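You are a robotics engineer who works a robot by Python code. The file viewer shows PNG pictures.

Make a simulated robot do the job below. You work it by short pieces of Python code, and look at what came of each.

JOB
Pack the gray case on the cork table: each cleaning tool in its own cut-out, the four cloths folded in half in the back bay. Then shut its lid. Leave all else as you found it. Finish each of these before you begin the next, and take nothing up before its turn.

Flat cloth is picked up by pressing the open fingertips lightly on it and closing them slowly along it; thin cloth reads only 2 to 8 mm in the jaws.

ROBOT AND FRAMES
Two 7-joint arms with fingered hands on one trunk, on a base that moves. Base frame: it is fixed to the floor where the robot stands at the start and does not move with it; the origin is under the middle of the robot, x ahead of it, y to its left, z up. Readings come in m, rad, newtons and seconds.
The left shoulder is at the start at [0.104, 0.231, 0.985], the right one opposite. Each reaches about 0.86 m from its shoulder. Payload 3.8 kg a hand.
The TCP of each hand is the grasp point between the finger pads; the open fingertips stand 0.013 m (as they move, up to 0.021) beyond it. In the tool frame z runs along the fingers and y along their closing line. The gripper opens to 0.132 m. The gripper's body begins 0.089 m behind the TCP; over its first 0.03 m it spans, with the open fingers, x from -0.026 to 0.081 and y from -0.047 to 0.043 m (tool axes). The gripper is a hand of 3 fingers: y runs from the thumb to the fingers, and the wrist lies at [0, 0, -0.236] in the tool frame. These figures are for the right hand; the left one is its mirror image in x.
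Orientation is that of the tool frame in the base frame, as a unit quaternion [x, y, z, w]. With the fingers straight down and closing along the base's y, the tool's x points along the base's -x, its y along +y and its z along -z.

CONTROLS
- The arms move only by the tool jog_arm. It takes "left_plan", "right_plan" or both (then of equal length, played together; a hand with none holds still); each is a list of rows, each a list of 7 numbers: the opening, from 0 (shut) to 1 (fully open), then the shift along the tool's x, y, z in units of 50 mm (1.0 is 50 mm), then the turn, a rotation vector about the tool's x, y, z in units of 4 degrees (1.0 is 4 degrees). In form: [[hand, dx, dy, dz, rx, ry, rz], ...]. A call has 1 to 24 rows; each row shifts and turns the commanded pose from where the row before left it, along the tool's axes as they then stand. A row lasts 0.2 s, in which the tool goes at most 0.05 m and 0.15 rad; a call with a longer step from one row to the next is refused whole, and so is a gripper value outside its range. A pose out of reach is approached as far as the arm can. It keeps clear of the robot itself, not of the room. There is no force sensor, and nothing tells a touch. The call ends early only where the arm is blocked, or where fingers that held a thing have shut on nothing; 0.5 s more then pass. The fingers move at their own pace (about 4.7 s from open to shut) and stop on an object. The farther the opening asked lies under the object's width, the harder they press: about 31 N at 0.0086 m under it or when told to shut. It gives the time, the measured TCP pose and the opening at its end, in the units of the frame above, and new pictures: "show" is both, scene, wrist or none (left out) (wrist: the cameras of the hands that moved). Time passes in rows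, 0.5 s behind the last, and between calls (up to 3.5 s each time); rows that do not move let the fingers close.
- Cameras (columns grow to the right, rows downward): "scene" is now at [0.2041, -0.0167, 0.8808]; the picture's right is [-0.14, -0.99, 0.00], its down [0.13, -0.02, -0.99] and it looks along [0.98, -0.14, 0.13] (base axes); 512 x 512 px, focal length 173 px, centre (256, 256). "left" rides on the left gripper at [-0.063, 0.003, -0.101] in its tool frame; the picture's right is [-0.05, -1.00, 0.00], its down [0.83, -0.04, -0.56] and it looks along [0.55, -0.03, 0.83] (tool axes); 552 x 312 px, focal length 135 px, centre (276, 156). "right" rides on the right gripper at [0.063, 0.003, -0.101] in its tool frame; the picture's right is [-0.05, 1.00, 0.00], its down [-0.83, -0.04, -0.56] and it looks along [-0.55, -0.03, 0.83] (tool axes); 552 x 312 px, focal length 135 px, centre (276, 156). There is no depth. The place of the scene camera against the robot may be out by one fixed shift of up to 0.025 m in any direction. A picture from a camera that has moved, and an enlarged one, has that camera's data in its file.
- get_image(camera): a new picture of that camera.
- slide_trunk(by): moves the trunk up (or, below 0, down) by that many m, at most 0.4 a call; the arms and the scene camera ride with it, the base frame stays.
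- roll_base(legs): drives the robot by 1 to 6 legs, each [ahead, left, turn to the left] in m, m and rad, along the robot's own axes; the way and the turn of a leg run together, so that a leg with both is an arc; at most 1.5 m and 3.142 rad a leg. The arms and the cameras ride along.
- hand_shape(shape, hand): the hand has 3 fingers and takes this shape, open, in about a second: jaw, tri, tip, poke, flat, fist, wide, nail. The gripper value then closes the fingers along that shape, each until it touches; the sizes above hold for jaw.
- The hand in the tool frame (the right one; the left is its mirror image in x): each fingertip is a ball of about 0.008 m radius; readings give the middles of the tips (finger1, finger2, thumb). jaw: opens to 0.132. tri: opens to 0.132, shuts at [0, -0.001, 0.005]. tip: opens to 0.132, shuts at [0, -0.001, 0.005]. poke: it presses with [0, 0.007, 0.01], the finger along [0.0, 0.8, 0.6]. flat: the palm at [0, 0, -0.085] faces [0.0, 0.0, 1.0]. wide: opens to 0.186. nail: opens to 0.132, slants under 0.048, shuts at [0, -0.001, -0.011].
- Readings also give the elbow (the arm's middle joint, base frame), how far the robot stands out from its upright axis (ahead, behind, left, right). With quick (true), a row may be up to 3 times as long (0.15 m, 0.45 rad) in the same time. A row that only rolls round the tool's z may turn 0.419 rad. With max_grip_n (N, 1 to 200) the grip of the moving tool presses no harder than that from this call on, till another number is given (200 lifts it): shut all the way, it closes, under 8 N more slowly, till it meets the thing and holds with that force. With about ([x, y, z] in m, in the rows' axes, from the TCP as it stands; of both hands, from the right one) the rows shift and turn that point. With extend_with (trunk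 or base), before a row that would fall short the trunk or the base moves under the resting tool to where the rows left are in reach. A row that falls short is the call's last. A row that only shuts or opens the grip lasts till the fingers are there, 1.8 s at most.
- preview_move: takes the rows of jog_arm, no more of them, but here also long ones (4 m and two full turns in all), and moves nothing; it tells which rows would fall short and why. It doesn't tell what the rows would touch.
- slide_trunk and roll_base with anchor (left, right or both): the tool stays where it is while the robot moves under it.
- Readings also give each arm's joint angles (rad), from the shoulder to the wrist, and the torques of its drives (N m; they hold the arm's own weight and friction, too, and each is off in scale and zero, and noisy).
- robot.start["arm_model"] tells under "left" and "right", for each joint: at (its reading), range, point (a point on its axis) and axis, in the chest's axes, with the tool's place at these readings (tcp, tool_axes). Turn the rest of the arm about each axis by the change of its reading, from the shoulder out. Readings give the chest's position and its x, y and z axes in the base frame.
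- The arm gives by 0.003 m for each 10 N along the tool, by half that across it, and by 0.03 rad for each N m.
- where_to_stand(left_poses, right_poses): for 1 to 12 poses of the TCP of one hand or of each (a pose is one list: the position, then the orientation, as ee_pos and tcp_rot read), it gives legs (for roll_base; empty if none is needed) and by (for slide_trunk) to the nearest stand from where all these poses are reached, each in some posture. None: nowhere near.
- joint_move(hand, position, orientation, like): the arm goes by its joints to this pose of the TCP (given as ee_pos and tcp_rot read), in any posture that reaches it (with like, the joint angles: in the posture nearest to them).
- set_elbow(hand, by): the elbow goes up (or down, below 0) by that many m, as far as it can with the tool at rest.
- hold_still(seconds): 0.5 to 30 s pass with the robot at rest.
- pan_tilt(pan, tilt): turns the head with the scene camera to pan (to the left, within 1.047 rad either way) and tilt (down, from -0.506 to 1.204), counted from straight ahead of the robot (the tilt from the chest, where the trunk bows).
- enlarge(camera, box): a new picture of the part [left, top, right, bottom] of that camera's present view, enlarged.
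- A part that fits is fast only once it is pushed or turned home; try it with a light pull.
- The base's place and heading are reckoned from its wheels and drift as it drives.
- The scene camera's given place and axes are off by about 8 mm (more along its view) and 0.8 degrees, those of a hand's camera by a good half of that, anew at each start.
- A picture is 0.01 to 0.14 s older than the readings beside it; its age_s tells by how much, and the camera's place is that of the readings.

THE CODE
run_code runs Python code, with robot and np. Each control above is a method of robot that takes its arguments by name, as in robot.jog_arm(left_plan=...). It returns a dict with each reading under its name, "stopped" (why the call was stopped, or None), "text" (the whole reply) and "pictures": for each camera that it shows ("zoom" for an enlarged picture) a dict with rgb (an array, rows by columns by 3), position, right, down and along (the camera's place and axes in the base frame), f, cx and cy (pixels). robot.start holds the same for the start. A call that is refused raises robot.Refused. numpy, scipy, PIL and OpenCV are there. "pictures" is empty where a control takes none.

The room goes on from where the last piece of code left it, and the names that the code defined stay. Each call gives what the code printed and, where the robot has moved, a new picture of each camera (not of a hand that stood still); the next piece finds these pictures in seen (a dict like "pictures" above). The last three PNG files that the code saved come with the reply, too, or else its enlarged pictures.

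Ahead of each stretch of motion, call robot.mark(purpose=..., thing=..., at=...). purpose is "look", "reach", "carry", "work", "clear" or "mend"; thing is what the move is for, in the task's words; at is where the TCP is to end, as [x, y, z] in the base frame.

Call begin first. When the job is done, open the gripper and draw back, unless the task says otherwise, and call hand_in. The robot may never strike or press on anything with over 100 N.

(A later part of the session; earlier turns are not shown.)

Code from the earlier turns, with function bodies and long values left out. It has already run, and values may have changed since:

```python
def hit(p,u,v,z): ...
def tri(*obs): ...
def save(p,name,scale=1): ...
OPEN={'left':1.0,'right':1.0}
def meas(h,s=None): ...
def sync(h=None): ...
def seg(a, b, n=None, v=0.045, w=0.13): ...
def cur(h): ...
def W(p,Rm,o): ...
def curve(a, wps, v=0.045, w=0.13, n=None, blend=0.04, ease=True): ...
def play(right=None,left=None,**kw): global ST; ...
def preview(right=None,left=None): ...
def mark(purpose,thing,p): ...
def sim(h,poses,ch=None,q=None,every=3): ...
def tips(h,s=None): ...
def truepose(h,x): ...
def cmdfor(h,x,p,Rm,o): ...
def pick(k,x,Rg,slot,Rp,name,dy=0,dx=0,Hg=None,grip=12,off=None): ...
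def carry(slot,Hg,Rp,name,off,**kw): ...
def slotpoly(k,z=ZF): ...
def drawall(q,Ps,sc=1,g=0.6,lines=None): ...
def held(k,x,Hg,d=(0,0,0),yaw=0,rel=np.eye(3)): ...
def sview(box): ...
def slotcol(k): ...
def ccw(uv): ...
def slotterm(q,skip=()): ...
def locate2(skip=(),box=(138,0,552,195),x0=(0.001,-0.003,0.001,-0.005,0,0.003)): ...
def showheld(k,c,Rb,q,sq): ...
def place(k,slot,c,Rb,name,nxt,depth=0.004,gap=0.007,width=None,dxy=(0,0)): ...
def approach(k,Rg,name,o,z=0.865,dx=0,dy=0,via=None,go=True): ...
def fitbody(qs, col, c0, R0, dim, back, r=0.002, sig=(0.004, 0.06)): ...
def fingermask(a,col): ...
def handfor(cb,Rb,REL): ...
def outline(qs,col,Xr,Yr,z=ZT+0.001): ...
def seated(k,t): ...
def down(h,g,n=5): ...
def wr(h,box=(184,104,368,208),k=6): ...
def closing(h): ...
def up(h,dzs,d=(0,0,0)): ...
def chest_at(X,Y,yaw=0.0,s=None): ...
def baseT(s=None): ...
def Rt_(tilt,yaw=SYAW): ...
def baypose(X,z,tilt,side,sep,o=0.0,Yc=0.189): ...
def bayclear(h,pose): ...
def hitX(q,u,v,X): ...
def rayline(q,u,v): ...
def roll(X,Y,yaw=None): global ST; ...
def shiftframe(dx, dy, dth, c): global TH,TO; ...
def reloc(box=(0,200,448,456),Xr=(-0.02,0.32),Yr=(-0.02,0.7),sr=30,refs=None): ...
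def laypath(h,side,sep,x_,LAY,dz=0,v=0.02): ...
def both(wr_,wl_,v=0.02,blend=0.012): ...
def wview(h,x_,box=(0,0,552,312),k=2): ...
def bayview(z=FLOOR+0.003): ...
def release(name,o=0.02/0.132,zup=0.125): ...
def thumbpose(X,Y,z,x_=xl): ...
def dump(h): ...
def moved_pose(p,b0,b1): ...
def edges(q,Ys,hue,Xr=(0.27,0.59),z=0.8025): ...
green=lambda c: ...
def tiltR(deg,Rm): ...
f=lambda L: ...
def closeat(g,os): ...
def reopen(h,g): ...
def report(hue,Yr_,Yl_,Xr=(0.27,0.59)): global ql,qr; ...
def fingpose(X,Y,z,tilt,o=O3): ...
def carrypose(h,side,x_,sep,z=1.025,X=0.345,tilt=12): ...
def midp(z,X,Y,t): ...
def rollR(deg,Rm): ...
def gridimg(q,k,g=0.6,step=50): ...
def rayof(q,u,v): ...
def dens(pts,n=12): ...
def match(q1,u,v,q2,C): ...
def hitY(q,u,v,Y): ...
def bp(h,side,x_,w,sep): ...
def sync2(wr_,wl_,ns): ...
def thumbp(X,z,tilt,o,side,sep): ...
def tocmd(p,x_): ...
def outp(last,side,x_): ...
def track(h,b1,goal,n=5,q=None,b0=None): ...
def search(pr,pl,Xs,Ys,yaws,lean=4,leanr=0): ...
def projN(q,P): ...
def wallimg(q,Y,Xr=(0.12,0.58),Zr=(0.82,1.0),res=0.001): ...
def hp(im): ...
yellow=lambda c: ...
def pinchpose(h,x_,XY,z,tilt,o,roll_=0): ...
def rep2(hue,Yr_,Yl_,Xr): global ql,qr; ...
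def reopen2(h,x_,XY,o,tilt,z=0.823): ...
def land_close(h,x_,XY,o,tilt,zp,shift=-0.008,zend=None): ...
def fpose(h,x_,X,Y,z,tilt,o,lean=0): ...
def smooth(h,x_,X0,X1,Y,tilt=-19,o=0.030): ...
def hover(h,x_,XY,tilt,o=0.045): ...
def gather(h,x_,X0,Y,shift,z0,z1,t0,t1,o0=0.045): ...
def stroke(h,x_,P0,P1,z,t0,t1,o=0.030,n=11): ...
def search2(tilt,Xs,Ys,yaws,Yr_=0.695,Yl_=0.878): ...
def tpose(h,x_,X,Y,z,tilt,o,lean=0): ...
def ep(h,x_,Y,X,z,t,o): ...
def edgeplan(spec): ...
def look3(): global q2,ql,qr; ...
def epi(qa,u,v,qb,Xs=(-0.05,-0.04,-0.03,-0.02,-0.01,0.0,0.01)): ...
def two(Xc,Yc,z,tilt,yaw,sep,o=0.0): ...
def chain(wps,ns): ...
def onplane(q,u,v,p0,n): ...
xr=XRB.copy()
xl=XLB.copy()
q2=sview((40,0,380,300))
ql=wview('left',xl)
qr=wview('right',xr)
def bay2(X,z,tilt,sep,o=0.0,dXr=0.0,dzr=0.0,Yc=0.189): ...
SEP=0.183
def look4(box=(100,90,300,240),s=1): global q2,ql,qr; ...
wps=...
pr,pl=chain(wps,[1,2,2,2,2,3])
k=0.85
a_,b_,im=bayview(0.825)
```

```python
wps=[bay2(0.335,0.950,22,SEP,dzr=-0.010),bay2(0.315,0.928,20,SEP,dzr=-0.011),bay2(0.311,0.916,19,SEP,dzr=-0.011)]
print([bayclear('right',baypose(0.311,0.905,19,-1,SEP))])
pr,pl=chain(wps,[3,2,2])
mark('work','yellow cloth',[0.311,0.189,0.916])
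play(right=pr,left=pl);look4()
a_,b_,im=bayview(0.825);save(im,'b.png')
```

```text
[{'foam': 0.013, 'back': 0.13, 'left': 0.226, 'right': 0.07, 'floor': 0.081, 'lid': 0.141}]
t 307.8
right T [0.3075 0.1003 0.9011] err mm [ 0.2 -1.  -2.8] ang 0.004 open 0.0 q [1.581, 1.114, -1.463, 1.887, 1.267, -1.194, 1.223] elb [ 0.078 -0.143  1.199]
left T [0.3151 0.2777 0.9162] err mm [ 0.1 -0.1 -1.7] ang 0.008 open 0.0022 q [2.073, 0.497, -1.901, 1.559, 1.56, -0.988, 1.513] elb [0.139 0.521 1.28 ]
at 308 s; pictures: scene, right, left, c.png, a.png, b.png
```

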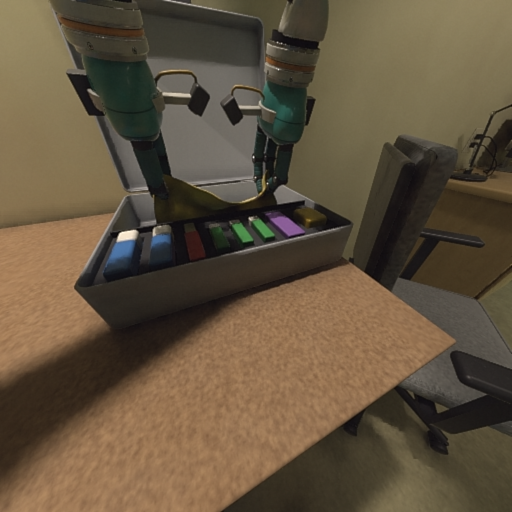

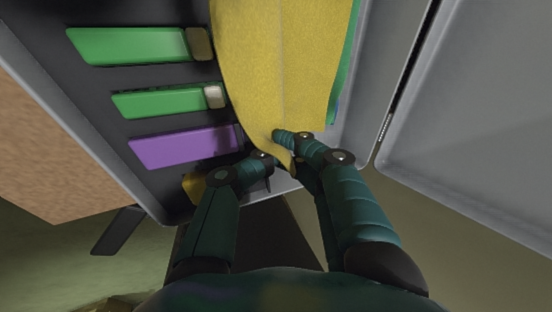

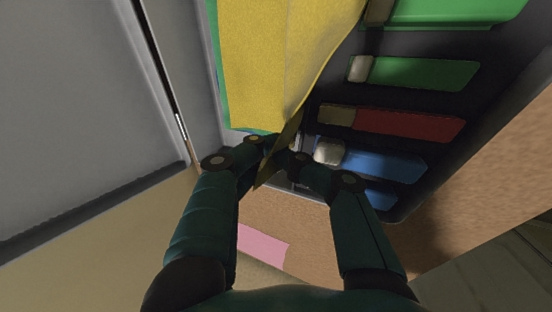

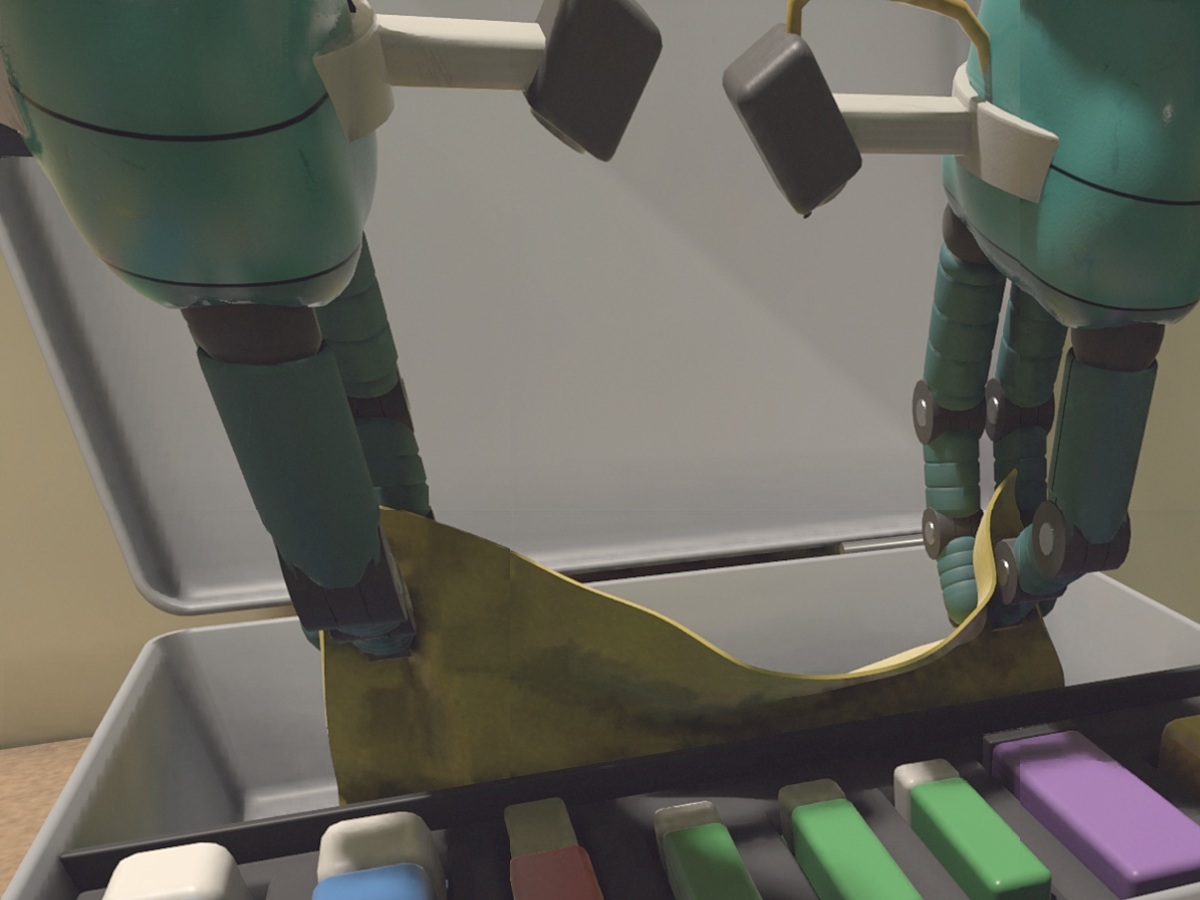

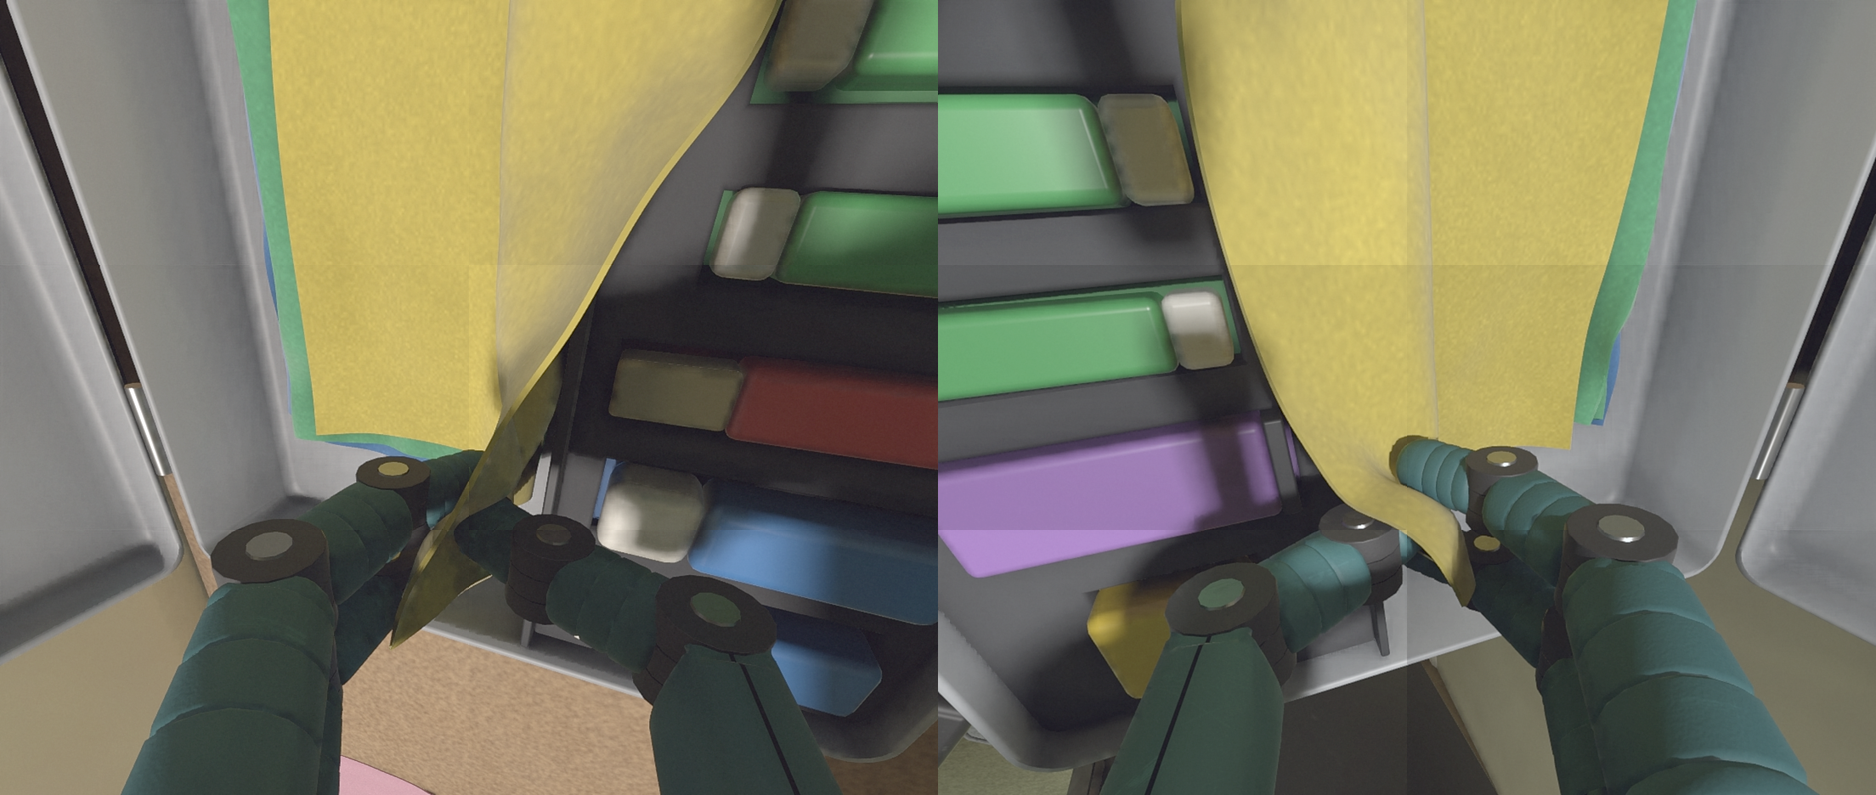

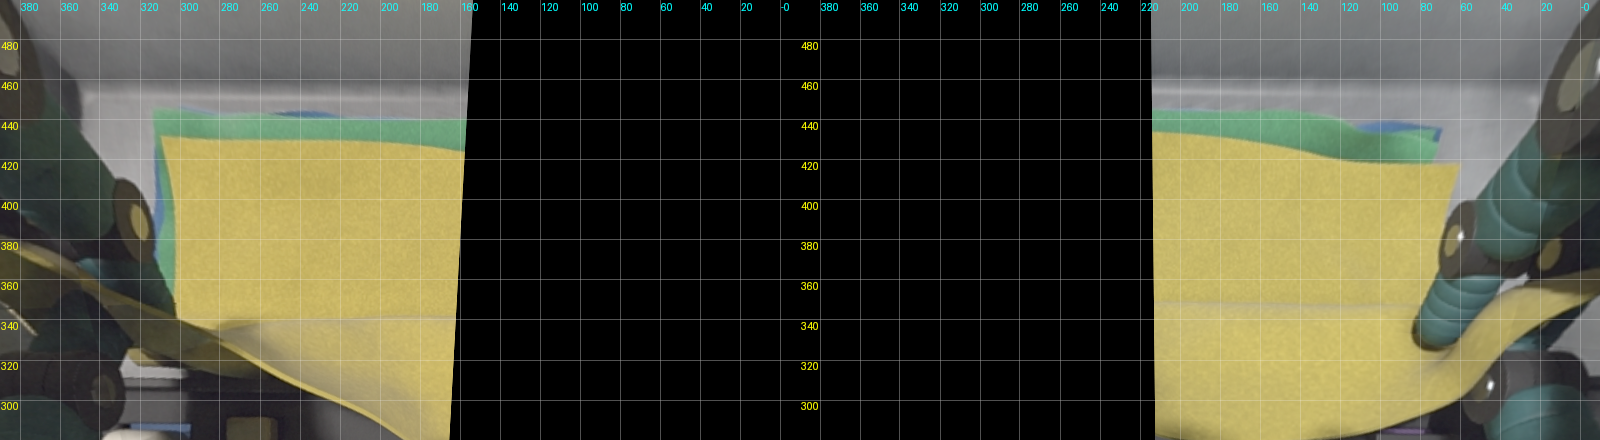

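```python
k=0.85
c=tri((q2,1016,470),(qr,(1467-938)/k,603/k));print(c,meas('right')[0]+xr[:3])
p,Rm=meas('left');p=p+xl[:3]
for y in (0.0,0.005,0.01):
    P=onplane(ql,392/k,646/k,p+Rm[:,1]*y,Rm[:,1]);print(y,P.round(3),(Rm.T@(P-p)).round(3))
for Y in (0.28,0.29,0.30):
    P=hitY(ql,392/k,646/k,Y);print(P.round(3),(Rm.T@(P-p)).round(3))
print(hitY(q2,385,508,0.265).round(3),hitY(q2,385,508,0.275).round(3))
for X,z,t,o in ((0.385,0.84,-10,0),(0.385,0.84,-5,0),(0.40,0.85,-5,0),(0.40,0.85,0,0),(0.40,0.85,0,0.02),(0.40,0.85,8,0.02),(0.41,0.86,8,0.02),(0.425,0.865,20,0.02)):
    print(X,z,t,o,bayclear('left',baypose(X,z,t,1,0.21,o/0.132)))
```

```text
(array([0.3091, 0.0946, 0.9389]), [0.0005485743131225455, 0.0005485743131225348]) [0.3097 0.0965 0.9047]
0.0 [0.261 0.16  1.053] [-0.119 -0.    -0.149]
0.005 [0.275 0.191 1.029] [-0.089  0.005 -0.122]
0.01 [0.29  0.221 1.006] [-0.058  0.01  -0.094]
[0.317 0.28  0.96 ] [ 0.     0.02  -0.042]
[0.322 0.29  0.952] [ 0.01   0.021 -0.033]
[0.326 0.3   0.945] [ 0.02   0.023 -0.024]
[0.209 0.265 0.964] [0.415 0.275 0.923]
0.385 0.84 -10 0 {'foam': 0.029, 'back': 0.019, 'left': 0.047, 'right': 0.21, 'floor': 0.017, 'lid': 0.03}
0.385 0.84 -5 0 {'foam': 0.025, 'back': 0.022, 'left': 0.047, 'right': 0.211, 'floor': 0.017, 'lid': 0.032}
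0.4 0.85 -5 0 {'foam': 0.042, 'back': 0.007, 'left': 0.047, 'right': 0.214, 'floor': 0.027, 'lid': 0.018}
0.4 0.85 0 0 {'foam': 0.038, 'back': 0.011, 'left': 0.048, 'right': 0.214, 'floor': 0.028, 'lid': 0.022}
0.4 0.85 0 0.02 {'foam': 0.035, 'back': 0.008, 'left': 0.048, 'right': 0.214, 'floor': 0.028, 'lid': 0.019}
0.4 0.85 8 0.02 {'foam': 0.029, 'back': 0.016, 'left': 0.049, 'right': 0.214, 'floor': 0.026, 'lid': 0.026}
0.41 0.86 8 0.02 {'foam': 0.041, 'back': 0.014, 'left': 0.05, 'right': 0.218, 'floor': 0.036, 'lid': 0.018}
0.425 0.865 20 0.02 {'foam': 0.049, 'back': 0.005, 'left': 0.051, 'right': 0.218, 'floor': 0.038, 'lid': 0.015}
at 308 s; pictures: none, as the robot has not moved
```

```python
wps=[bay2(0.322,0.916,13,0.195,dzr=-0.011,Yc=0.184),bay2(0.342,0.909,5,0.206,dzr=-0.012,dXr=-0.004,Yc=0.180),bay2(0.364,0.894,-2,0.208,dzr=-0.013,dXr=-0.008,Yc=0.179),bay2(0.384,0.873,-6,0.208,dzr=-0.013,dXr=-0.012,Yc=0.179),bay2(0.395,0.854,-7,0.208,dzr=-0.013,dXr=-0.013,Yc=0.179)]
pr,pl=chain(wps,[2,2,2,2,3])
sim('right',pr,every=5);sim('left',pl,every=5)
mark('work','yellow cloth',[0.39,0.179,0.85])
play(right=pr,left=pl);look4()
a_,b_,im=bayview(0.83);save(im,'b.png')
```

```text
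0 [0.313 0.096 0.904] e 0.0000 [ 1.59  1.1  -1.46  1.82  1.35 -1.21  1.14] elb [ 0.08 -0.14  1.2 ] wr [0.25 0.1  1.13]
5 [0.352 0.079 0.88 ] e 0.0000 [ 1.59  0.88 -1.45  1.23  1.69 -1.39  0.69] elb [ 0.12 -0.08  1.18] wr [0.36 0.08 1.12]
10 [0.378 0.079 0.84 ] e 0.0000 [ 1.56  0.67 -1.46  0.82  1.73 -1.45  0.47] elb [ 0.14 -0.03  1.14] wr [0.41 0.08 1.07]
0 [0.32  0.278 0.918] e 0.0000 [ 2.04  0.5  -1.85  1.49  1.62 -1.03  1.4 ] elb [0.14 0.53 1.27] wr [0.25 0.28 1.14]
5 [0.368 0.28  0.896] e 0.0000 [ 1.83  0.26 -1.64  0.7   1.88 -1.38  0.77] elb [0.15 0.47 1.19] wr [0.37 0.28 1.13]
7 [0.388 0.28  0.875] e 0.0142 [ 1.77 -0.03 -1.57  0.08  1.88 -1.51  0.44] elb [0.13 0.43 1.15] wr [0.39 0.29 1.11]
8 [0.392 0.28  0.869] e 0.0177 [ 1.75  0.12 -1.57  0.38  1.86 -1.45  0.59] elb [0.12 0.39 1.14] wr [0.39 0.29 1.11]
9 [0.395 0.28  0.862] e 0.0231 [ 1.74 -0.03 -1.55  0.08  1.85 -1.5   0.43] elb [0.13 0.43 1.15] wr [0.39 0.29 1.1 ]
10 [0.399 0.28  0.856] e 0.0266 [ 1.73  0.12 -1.55  0.38  1.84 -1.44  0.58] elb [0.12 0.39 1.13] wr [0.4  0.29 1.09]
t 309.9
right T [0.3683 0.083  0.8566] err mm [-9.8  4.3 16.7] ang 0.019 open 0.0 q [1.562, 0.738, -1.429, 0.965, 1.717, -1.45, 0.543] elb [ 0.132 -0.046  1.153]
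left T [0.3779 0.2776 0.881 ] err mm [-21.3  -2.7  25.1] ang 0.045 open 0.0013 q [1.789, -0.007, -1.714, 0.147, 2.009, -1.487, 0.483] elb [0.119 0.394 1.147]
at 320 s; pictures: scene, right, left, c.png, a.png, b.png
```

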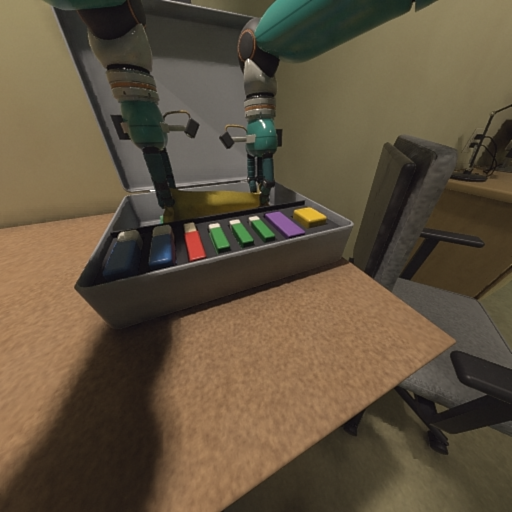

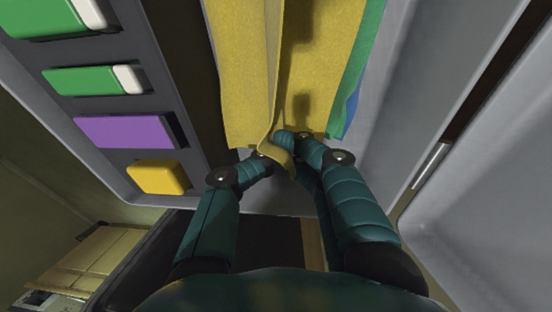

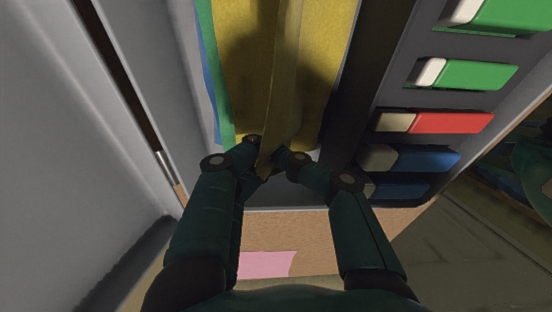

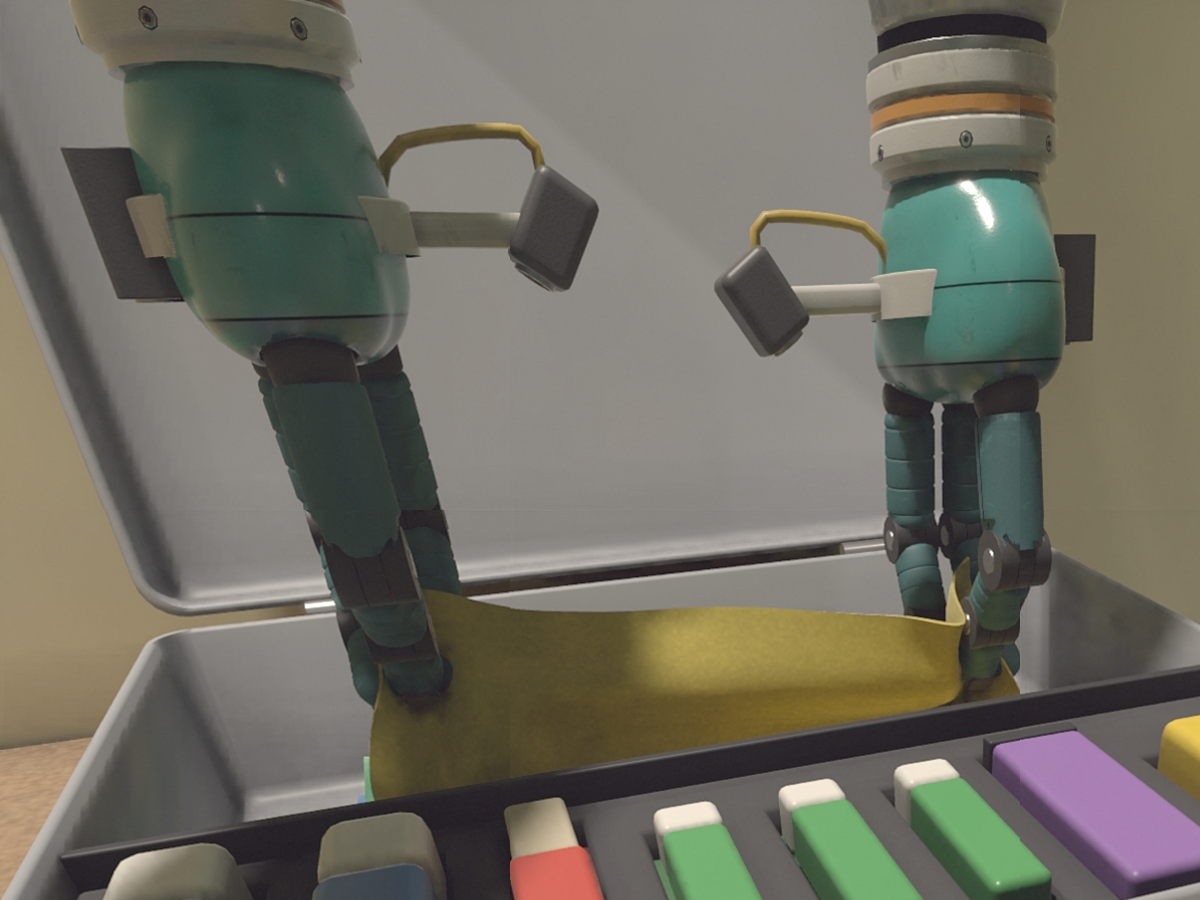

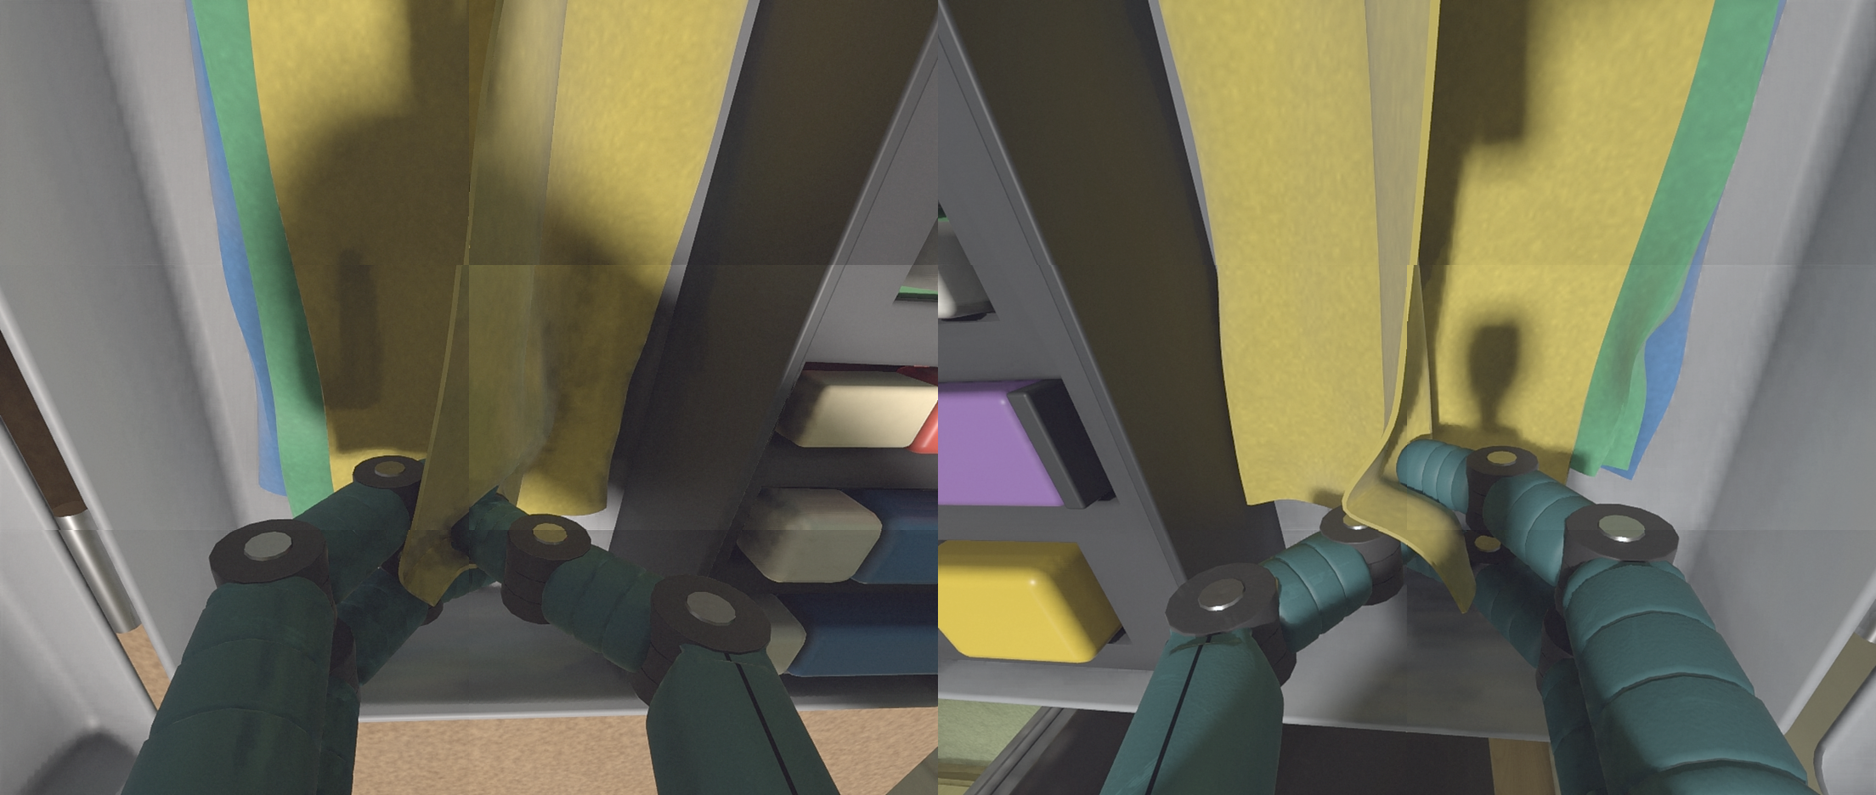

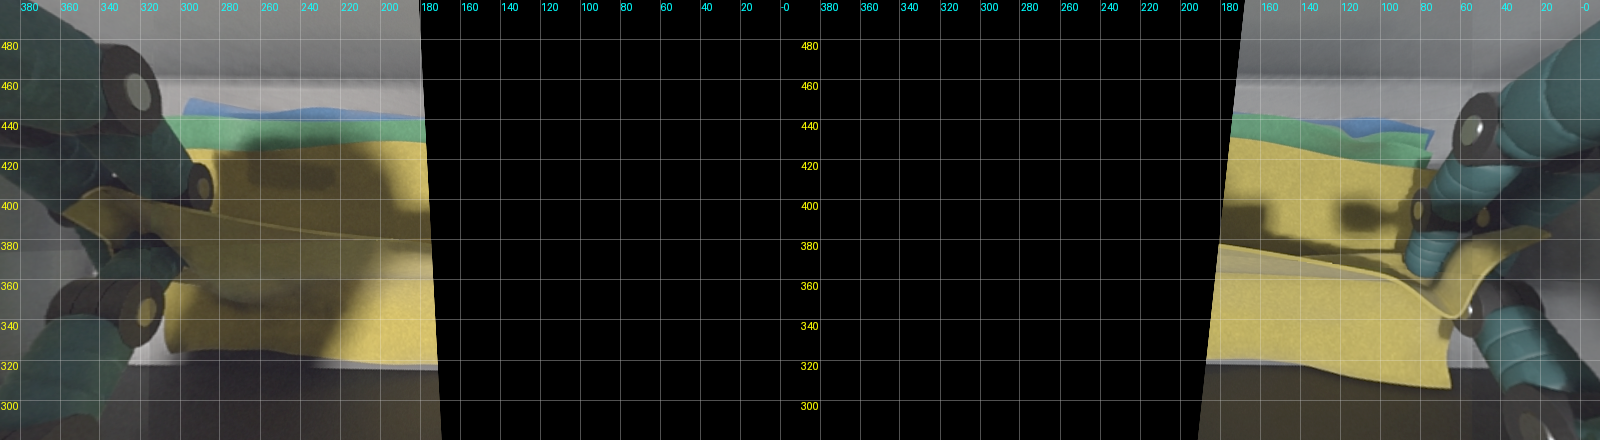

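```python
sync()
OPEN['left']=0.0;OPEN['right']=0.0
def one(h,X,Y,z,t,o=0.0,yaw=None):
    return tocmd(W([X,Y,z+(0.002 if h=='right' else 0.001)],Rt_(t),o/0.132),xr if h=='right' else xl)
Lr=curve(cur('right'),[one('right',0.382,0.077,0.838,0)],n=5)
Ll=curve(cur('left'),[one('left',0.385,0.282,0.868,2),one('left',0.395,0.283,0.849,7)],n=5,blend=0.01)
sim('right',Lr,every=2);sim('left',Ll,every=1);r=preview(right=Lr,left=Ll)
if 'every row is in reach' in r['text']:
    mark('work','yellow cloth',[0.39,0.179,0.845])
    play(right=Lr,left=Ll);look4()
    a_,b_,im=bayview(0.825);save(im,'b.png')
```

```text
0 [0.37  0.083 0.854] e 0.0000 [ 1.56  0.74 -1.43  0.98  1.71 -1.43  0.55] elb [ 0.13 -0.05  1.15] wr [0.4  0.08 1.09]
2 [0.375 0.082 0.844] e 0.0000 [ 1.54  0.76 -1.44  1.02  1.67 -1.37  0.58] elb [ 0.13 -0.05  1.15] wr [0.39 0.08 1.08]
4 [0.38  0.081 0.836] e 0.0000 [ 1.53  0.77 -1.44  1.05  1.63 -1.32  0.61] elb [ 0.13 -0.06  1.15] wr [0.38 0.08 1.07]
0 [0.38  0.278 0.879] e 0.0139 [ 1.78 -0.08 -1.67  0.03  1.95 -1.5   0.42] elb [0.11 0.37 1.14] wr [0.39 0.27 1.11]
1 [0.384 0.279 0.874] e 0.2974 [ 1.72 -0.4  -1.68  0.03  1.91 -1.7  -0.18] elb [0.04 0.3  1.1 ] wr [0.27 0.12 1.03]
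2 [0.389 0.279 0.868] e 0.3213 [ 1.7  -0.4  -1.67  0.03  1.9  -1.69 -0.31] elb [0.04 0.3  1.1 ] wr [0.27 0.12 1.03]
3 [0.395 0.28  0.857] e 0.3476 [ 1.68 -0.4  -1.66  0.03  1.9  -1.66 -0.45] elb [0.04 0.31 1.09] wr [0.27 0.13 1.02]
4 [0.397 0.28  0.852] e 0.3676 [ 1.68 -0.4  -1.64  0.03  1.9  -1.66 -0.55] elb [0.04 0.31 1.09] wr [0.27 0.13 1.02]
every row is in reach
left fingertips at the last pose, as now bent (base frame): [[0.983, -0.145, 0.85], [0.975, -0.122, 0.851], [0.977, -0.134, 0.854]]
right fingertips at the last pose, as now bent (base frame): [[0.987, -0.331, 0.83], [0.986, -0.355, 0.831], [0.984, -0.344, 0.834]]
t 321.2
right T [0.3803 0.082  0.8367] err mm [0.5 1.2 0.3] ang 0.005 open 0.0 q [1.553, 0.771, -1.482, 1.059, 1.66, -1.302, 0.616] elb [ 0.129 -0.057  1.151]
left T [0.3972 0.2789 0.8527] err mm [-0.2 -1.4  0.8] ang 0.006 open 0.0 q [1.812, 0.23, -1.799, 0.719, 1.881, -1.148, 0.808] elb [0.145 0.462 1.172]
at 322 s; pictures: scene, right, left, c.png, a.png, b.png
```

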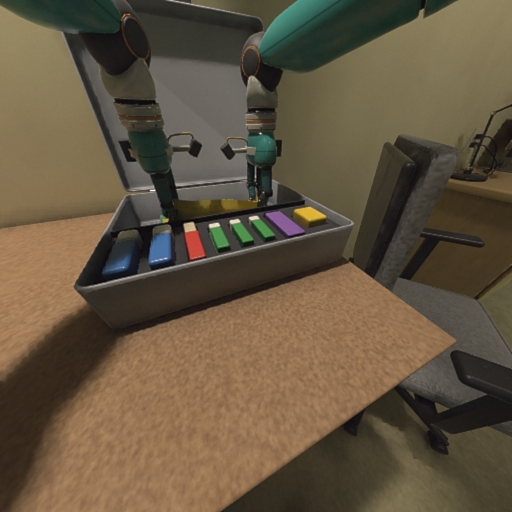

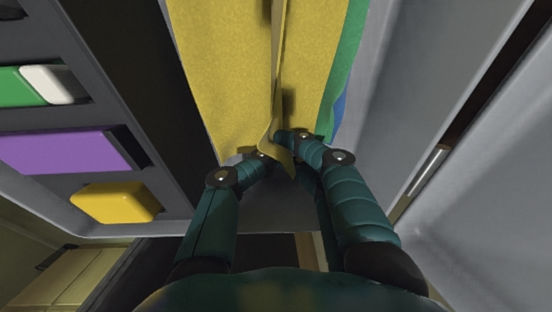

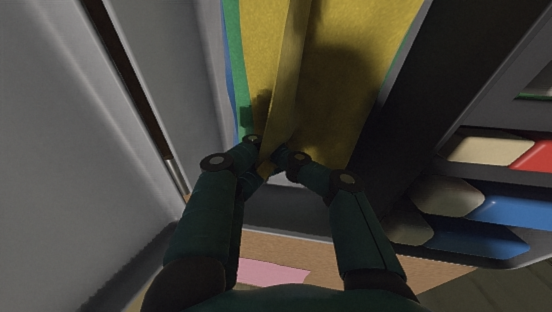

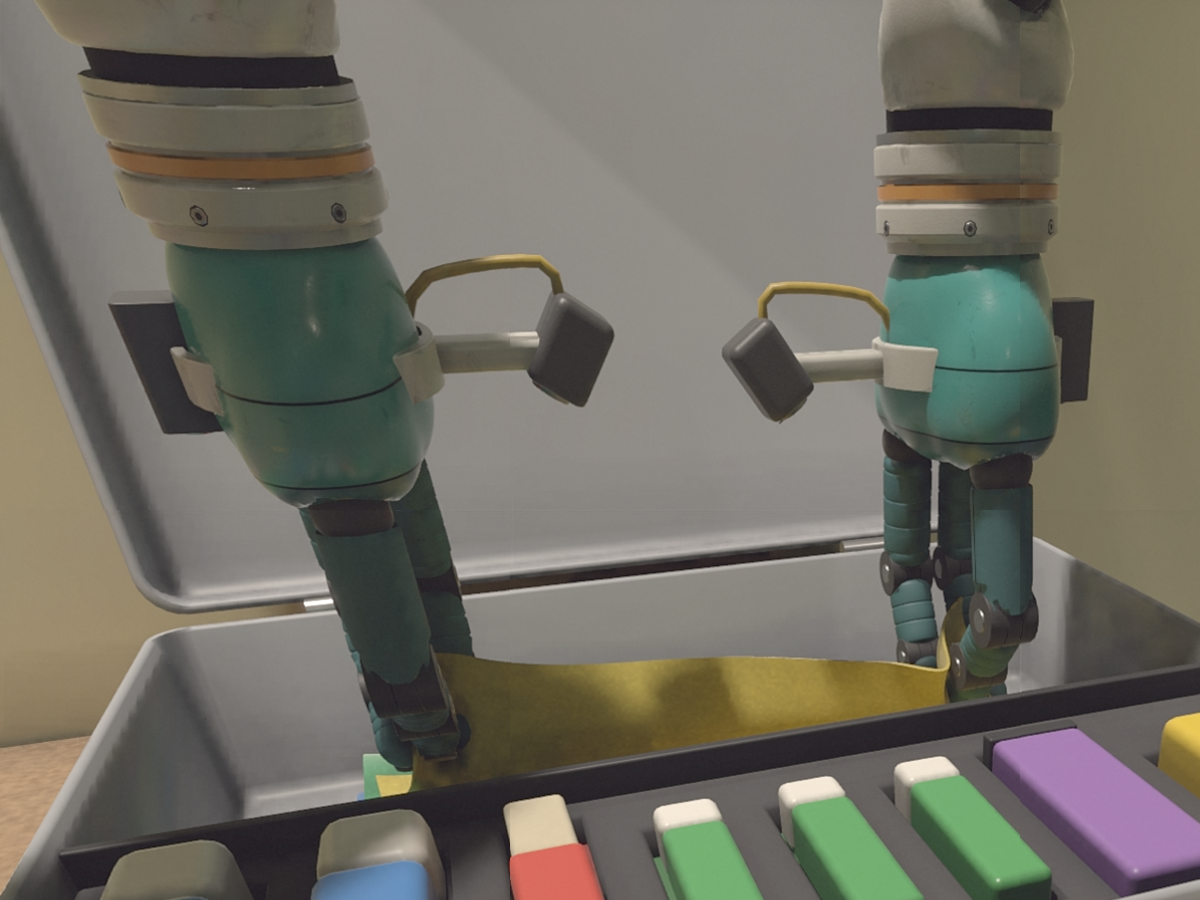

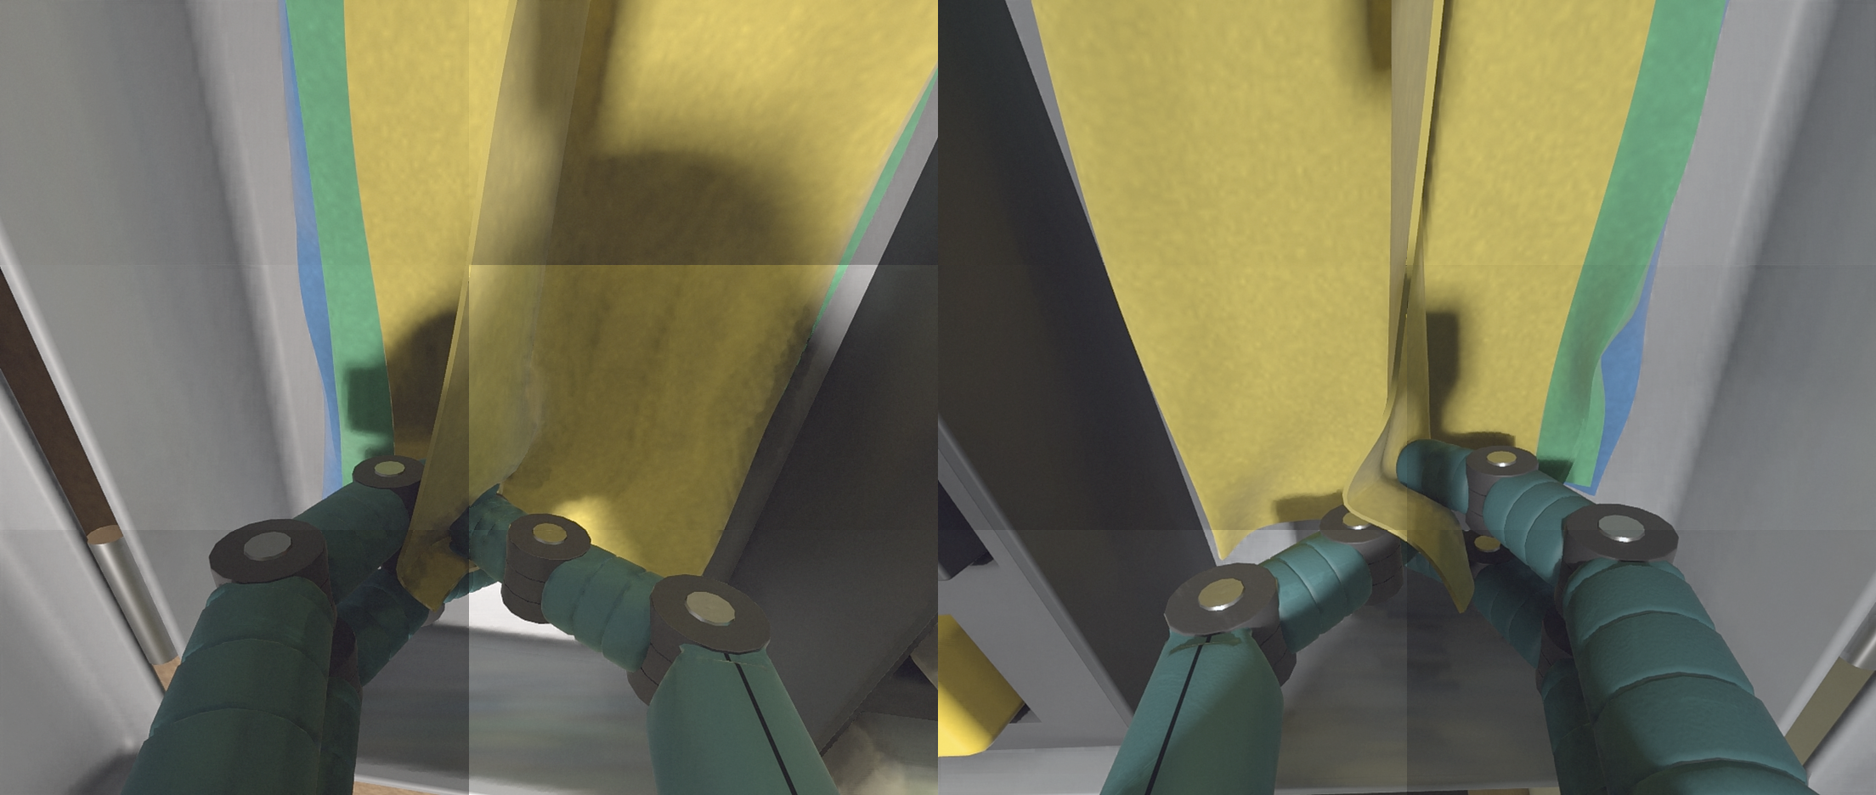

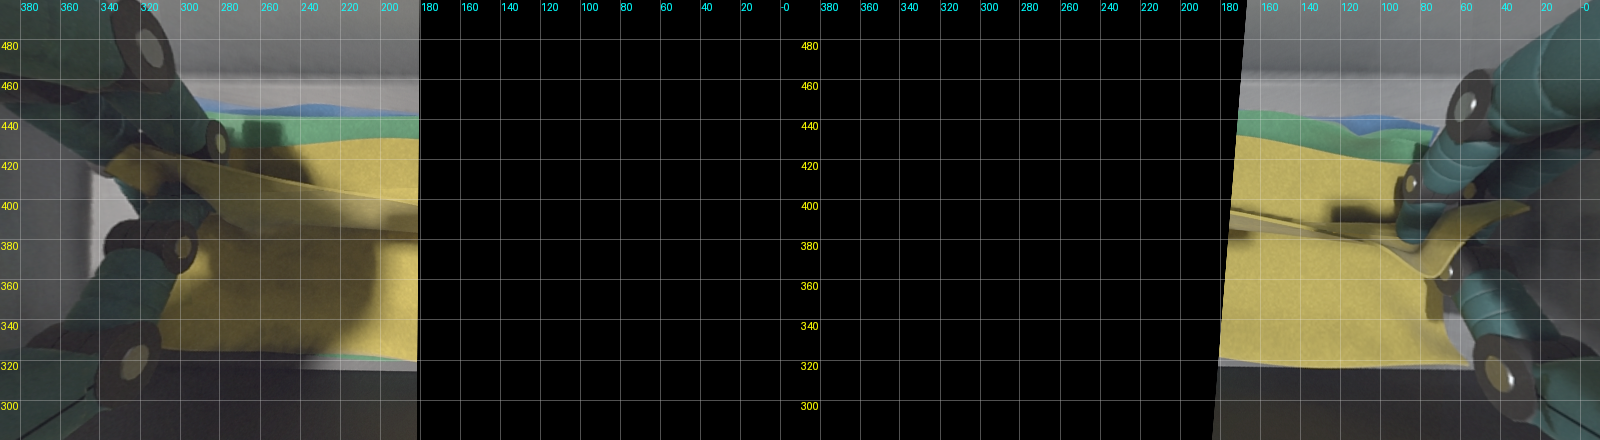

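```python
def th(h,X,Y,z,t,o):
    Rm=Rt_(t);c=Rm@np.array([0,-0.009-o/2,0.004])
    return W(np.array([X,Y,z])-c,Rm,o/0.132)
print(tips('right')+xr[:3],tips('left')+xl[:3])
Rr=[th('right',X,0.078,z,t,o) for X,z,t,o in ((0.374,0.837,1,0.02),(0.375,0.837,3,0.02),(0.377,0.837,5,0.02),(0.379,0.838,7,0.02),(0.383,0.839,9,0.02),(0.389,0.841,12,0.02),(0.396,0.845,15,0.02),(0.402,0.853,18,0.02),(0.403,0.868,18,0.02),(0.403,0.888,17,0.02))]
Rl=[th('left',X,0.282,z,t,o) for X,z,t,o in ((0.386,0.846,9,0.018),(0.387,0.846,11,0.018),(0.389,0.846,14,0.018),(0.391,0.847,17,0.018),(0.394,0.848,20,0.018),(0.399,0.850,23,0.018),(0.404,0.854,26,0.018),(0.408,0.862,28,0.018),(0.408,0.877,27,0.018),(0.406,0.897,24,0.018))]
print([min(bayclear('right',p).values()) for p in Rr],[min(bayclear('left',p).values()) for p in Rl])
Lr=[tocmd(p,xr) for p in Rr];Ll=[tocmd(p,xl) for p in Rl]
Lr+=seg(Lr[-1],one('right',0.405,0.085,0.95,14,0.02),n=3);Ll+=seg(Ll[-1],one('left',0.405,0.285,0.95,16,0.018),n=3)
r=preview(right=Lr,left=Ll)
if 'every row is in reach' in r['text'] and min(min(bayclear('left',p).values()) for p in Rl)>0.004:
    mark('clear','yellow cloth',[0.405,0.185,0.95])
    play(right=Lr,left=Ll);look4()
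    a_,b_,im=bayview(0.825);save(im,'b.png')
```

```text
[[0.3872 0.0904 0.8347]
 [0.3832 0.0657 0.8349]
 [0.3812 0.0785 0.8384]] [[0.4002 0.2697 0.8479]
 [0.3964 0.2934 0.8492]
 [0.3957 0.2813 0.8517]]
[0.013, 0.013, 0.013, 0.014, 0.013, 0.012, 0.011, 0.007, 0.015, 0.024] [0.017, 0.019, 0.022, 0.022, 0.02, 0.018, 0.017, 0.02, 0.023, 0.033]
every row is in reach
left fingertips at the last pose, as now bent (base frame): [[0.993, -0.143, 0.952], [0.985, -0.12, 0.952], [0.987, -0.132, 0.955]]
right fingertips at the last pose, as now bent (base frame): [[1.009, -0.319, 0.944], [1.009, -0.343, 0.943], [1.005, -0.331, 0.946]]
t 325.5
right T [0.4021 0.0847 0.9476] err mm [-0.8 -4.  -0.8] ang 0.016 open 0.0211 q [1.696, 0.949, -1.449, 1.361, 1.531, -1.276, 0.817] elb [ 0.111 -0.093  1.213]
left T [0.4087 0.2846 0.9544] err mm [1.3 2.3 1.5] ang 0.005 open 0.0186 q [2.028, 0.4, -1.857, 1.03, 1.843, -1.093, 0.998] elb [0.143 0.494 1.258]
at 325 s; pictures: scene, right, left, c.png, a.png, b.png
```

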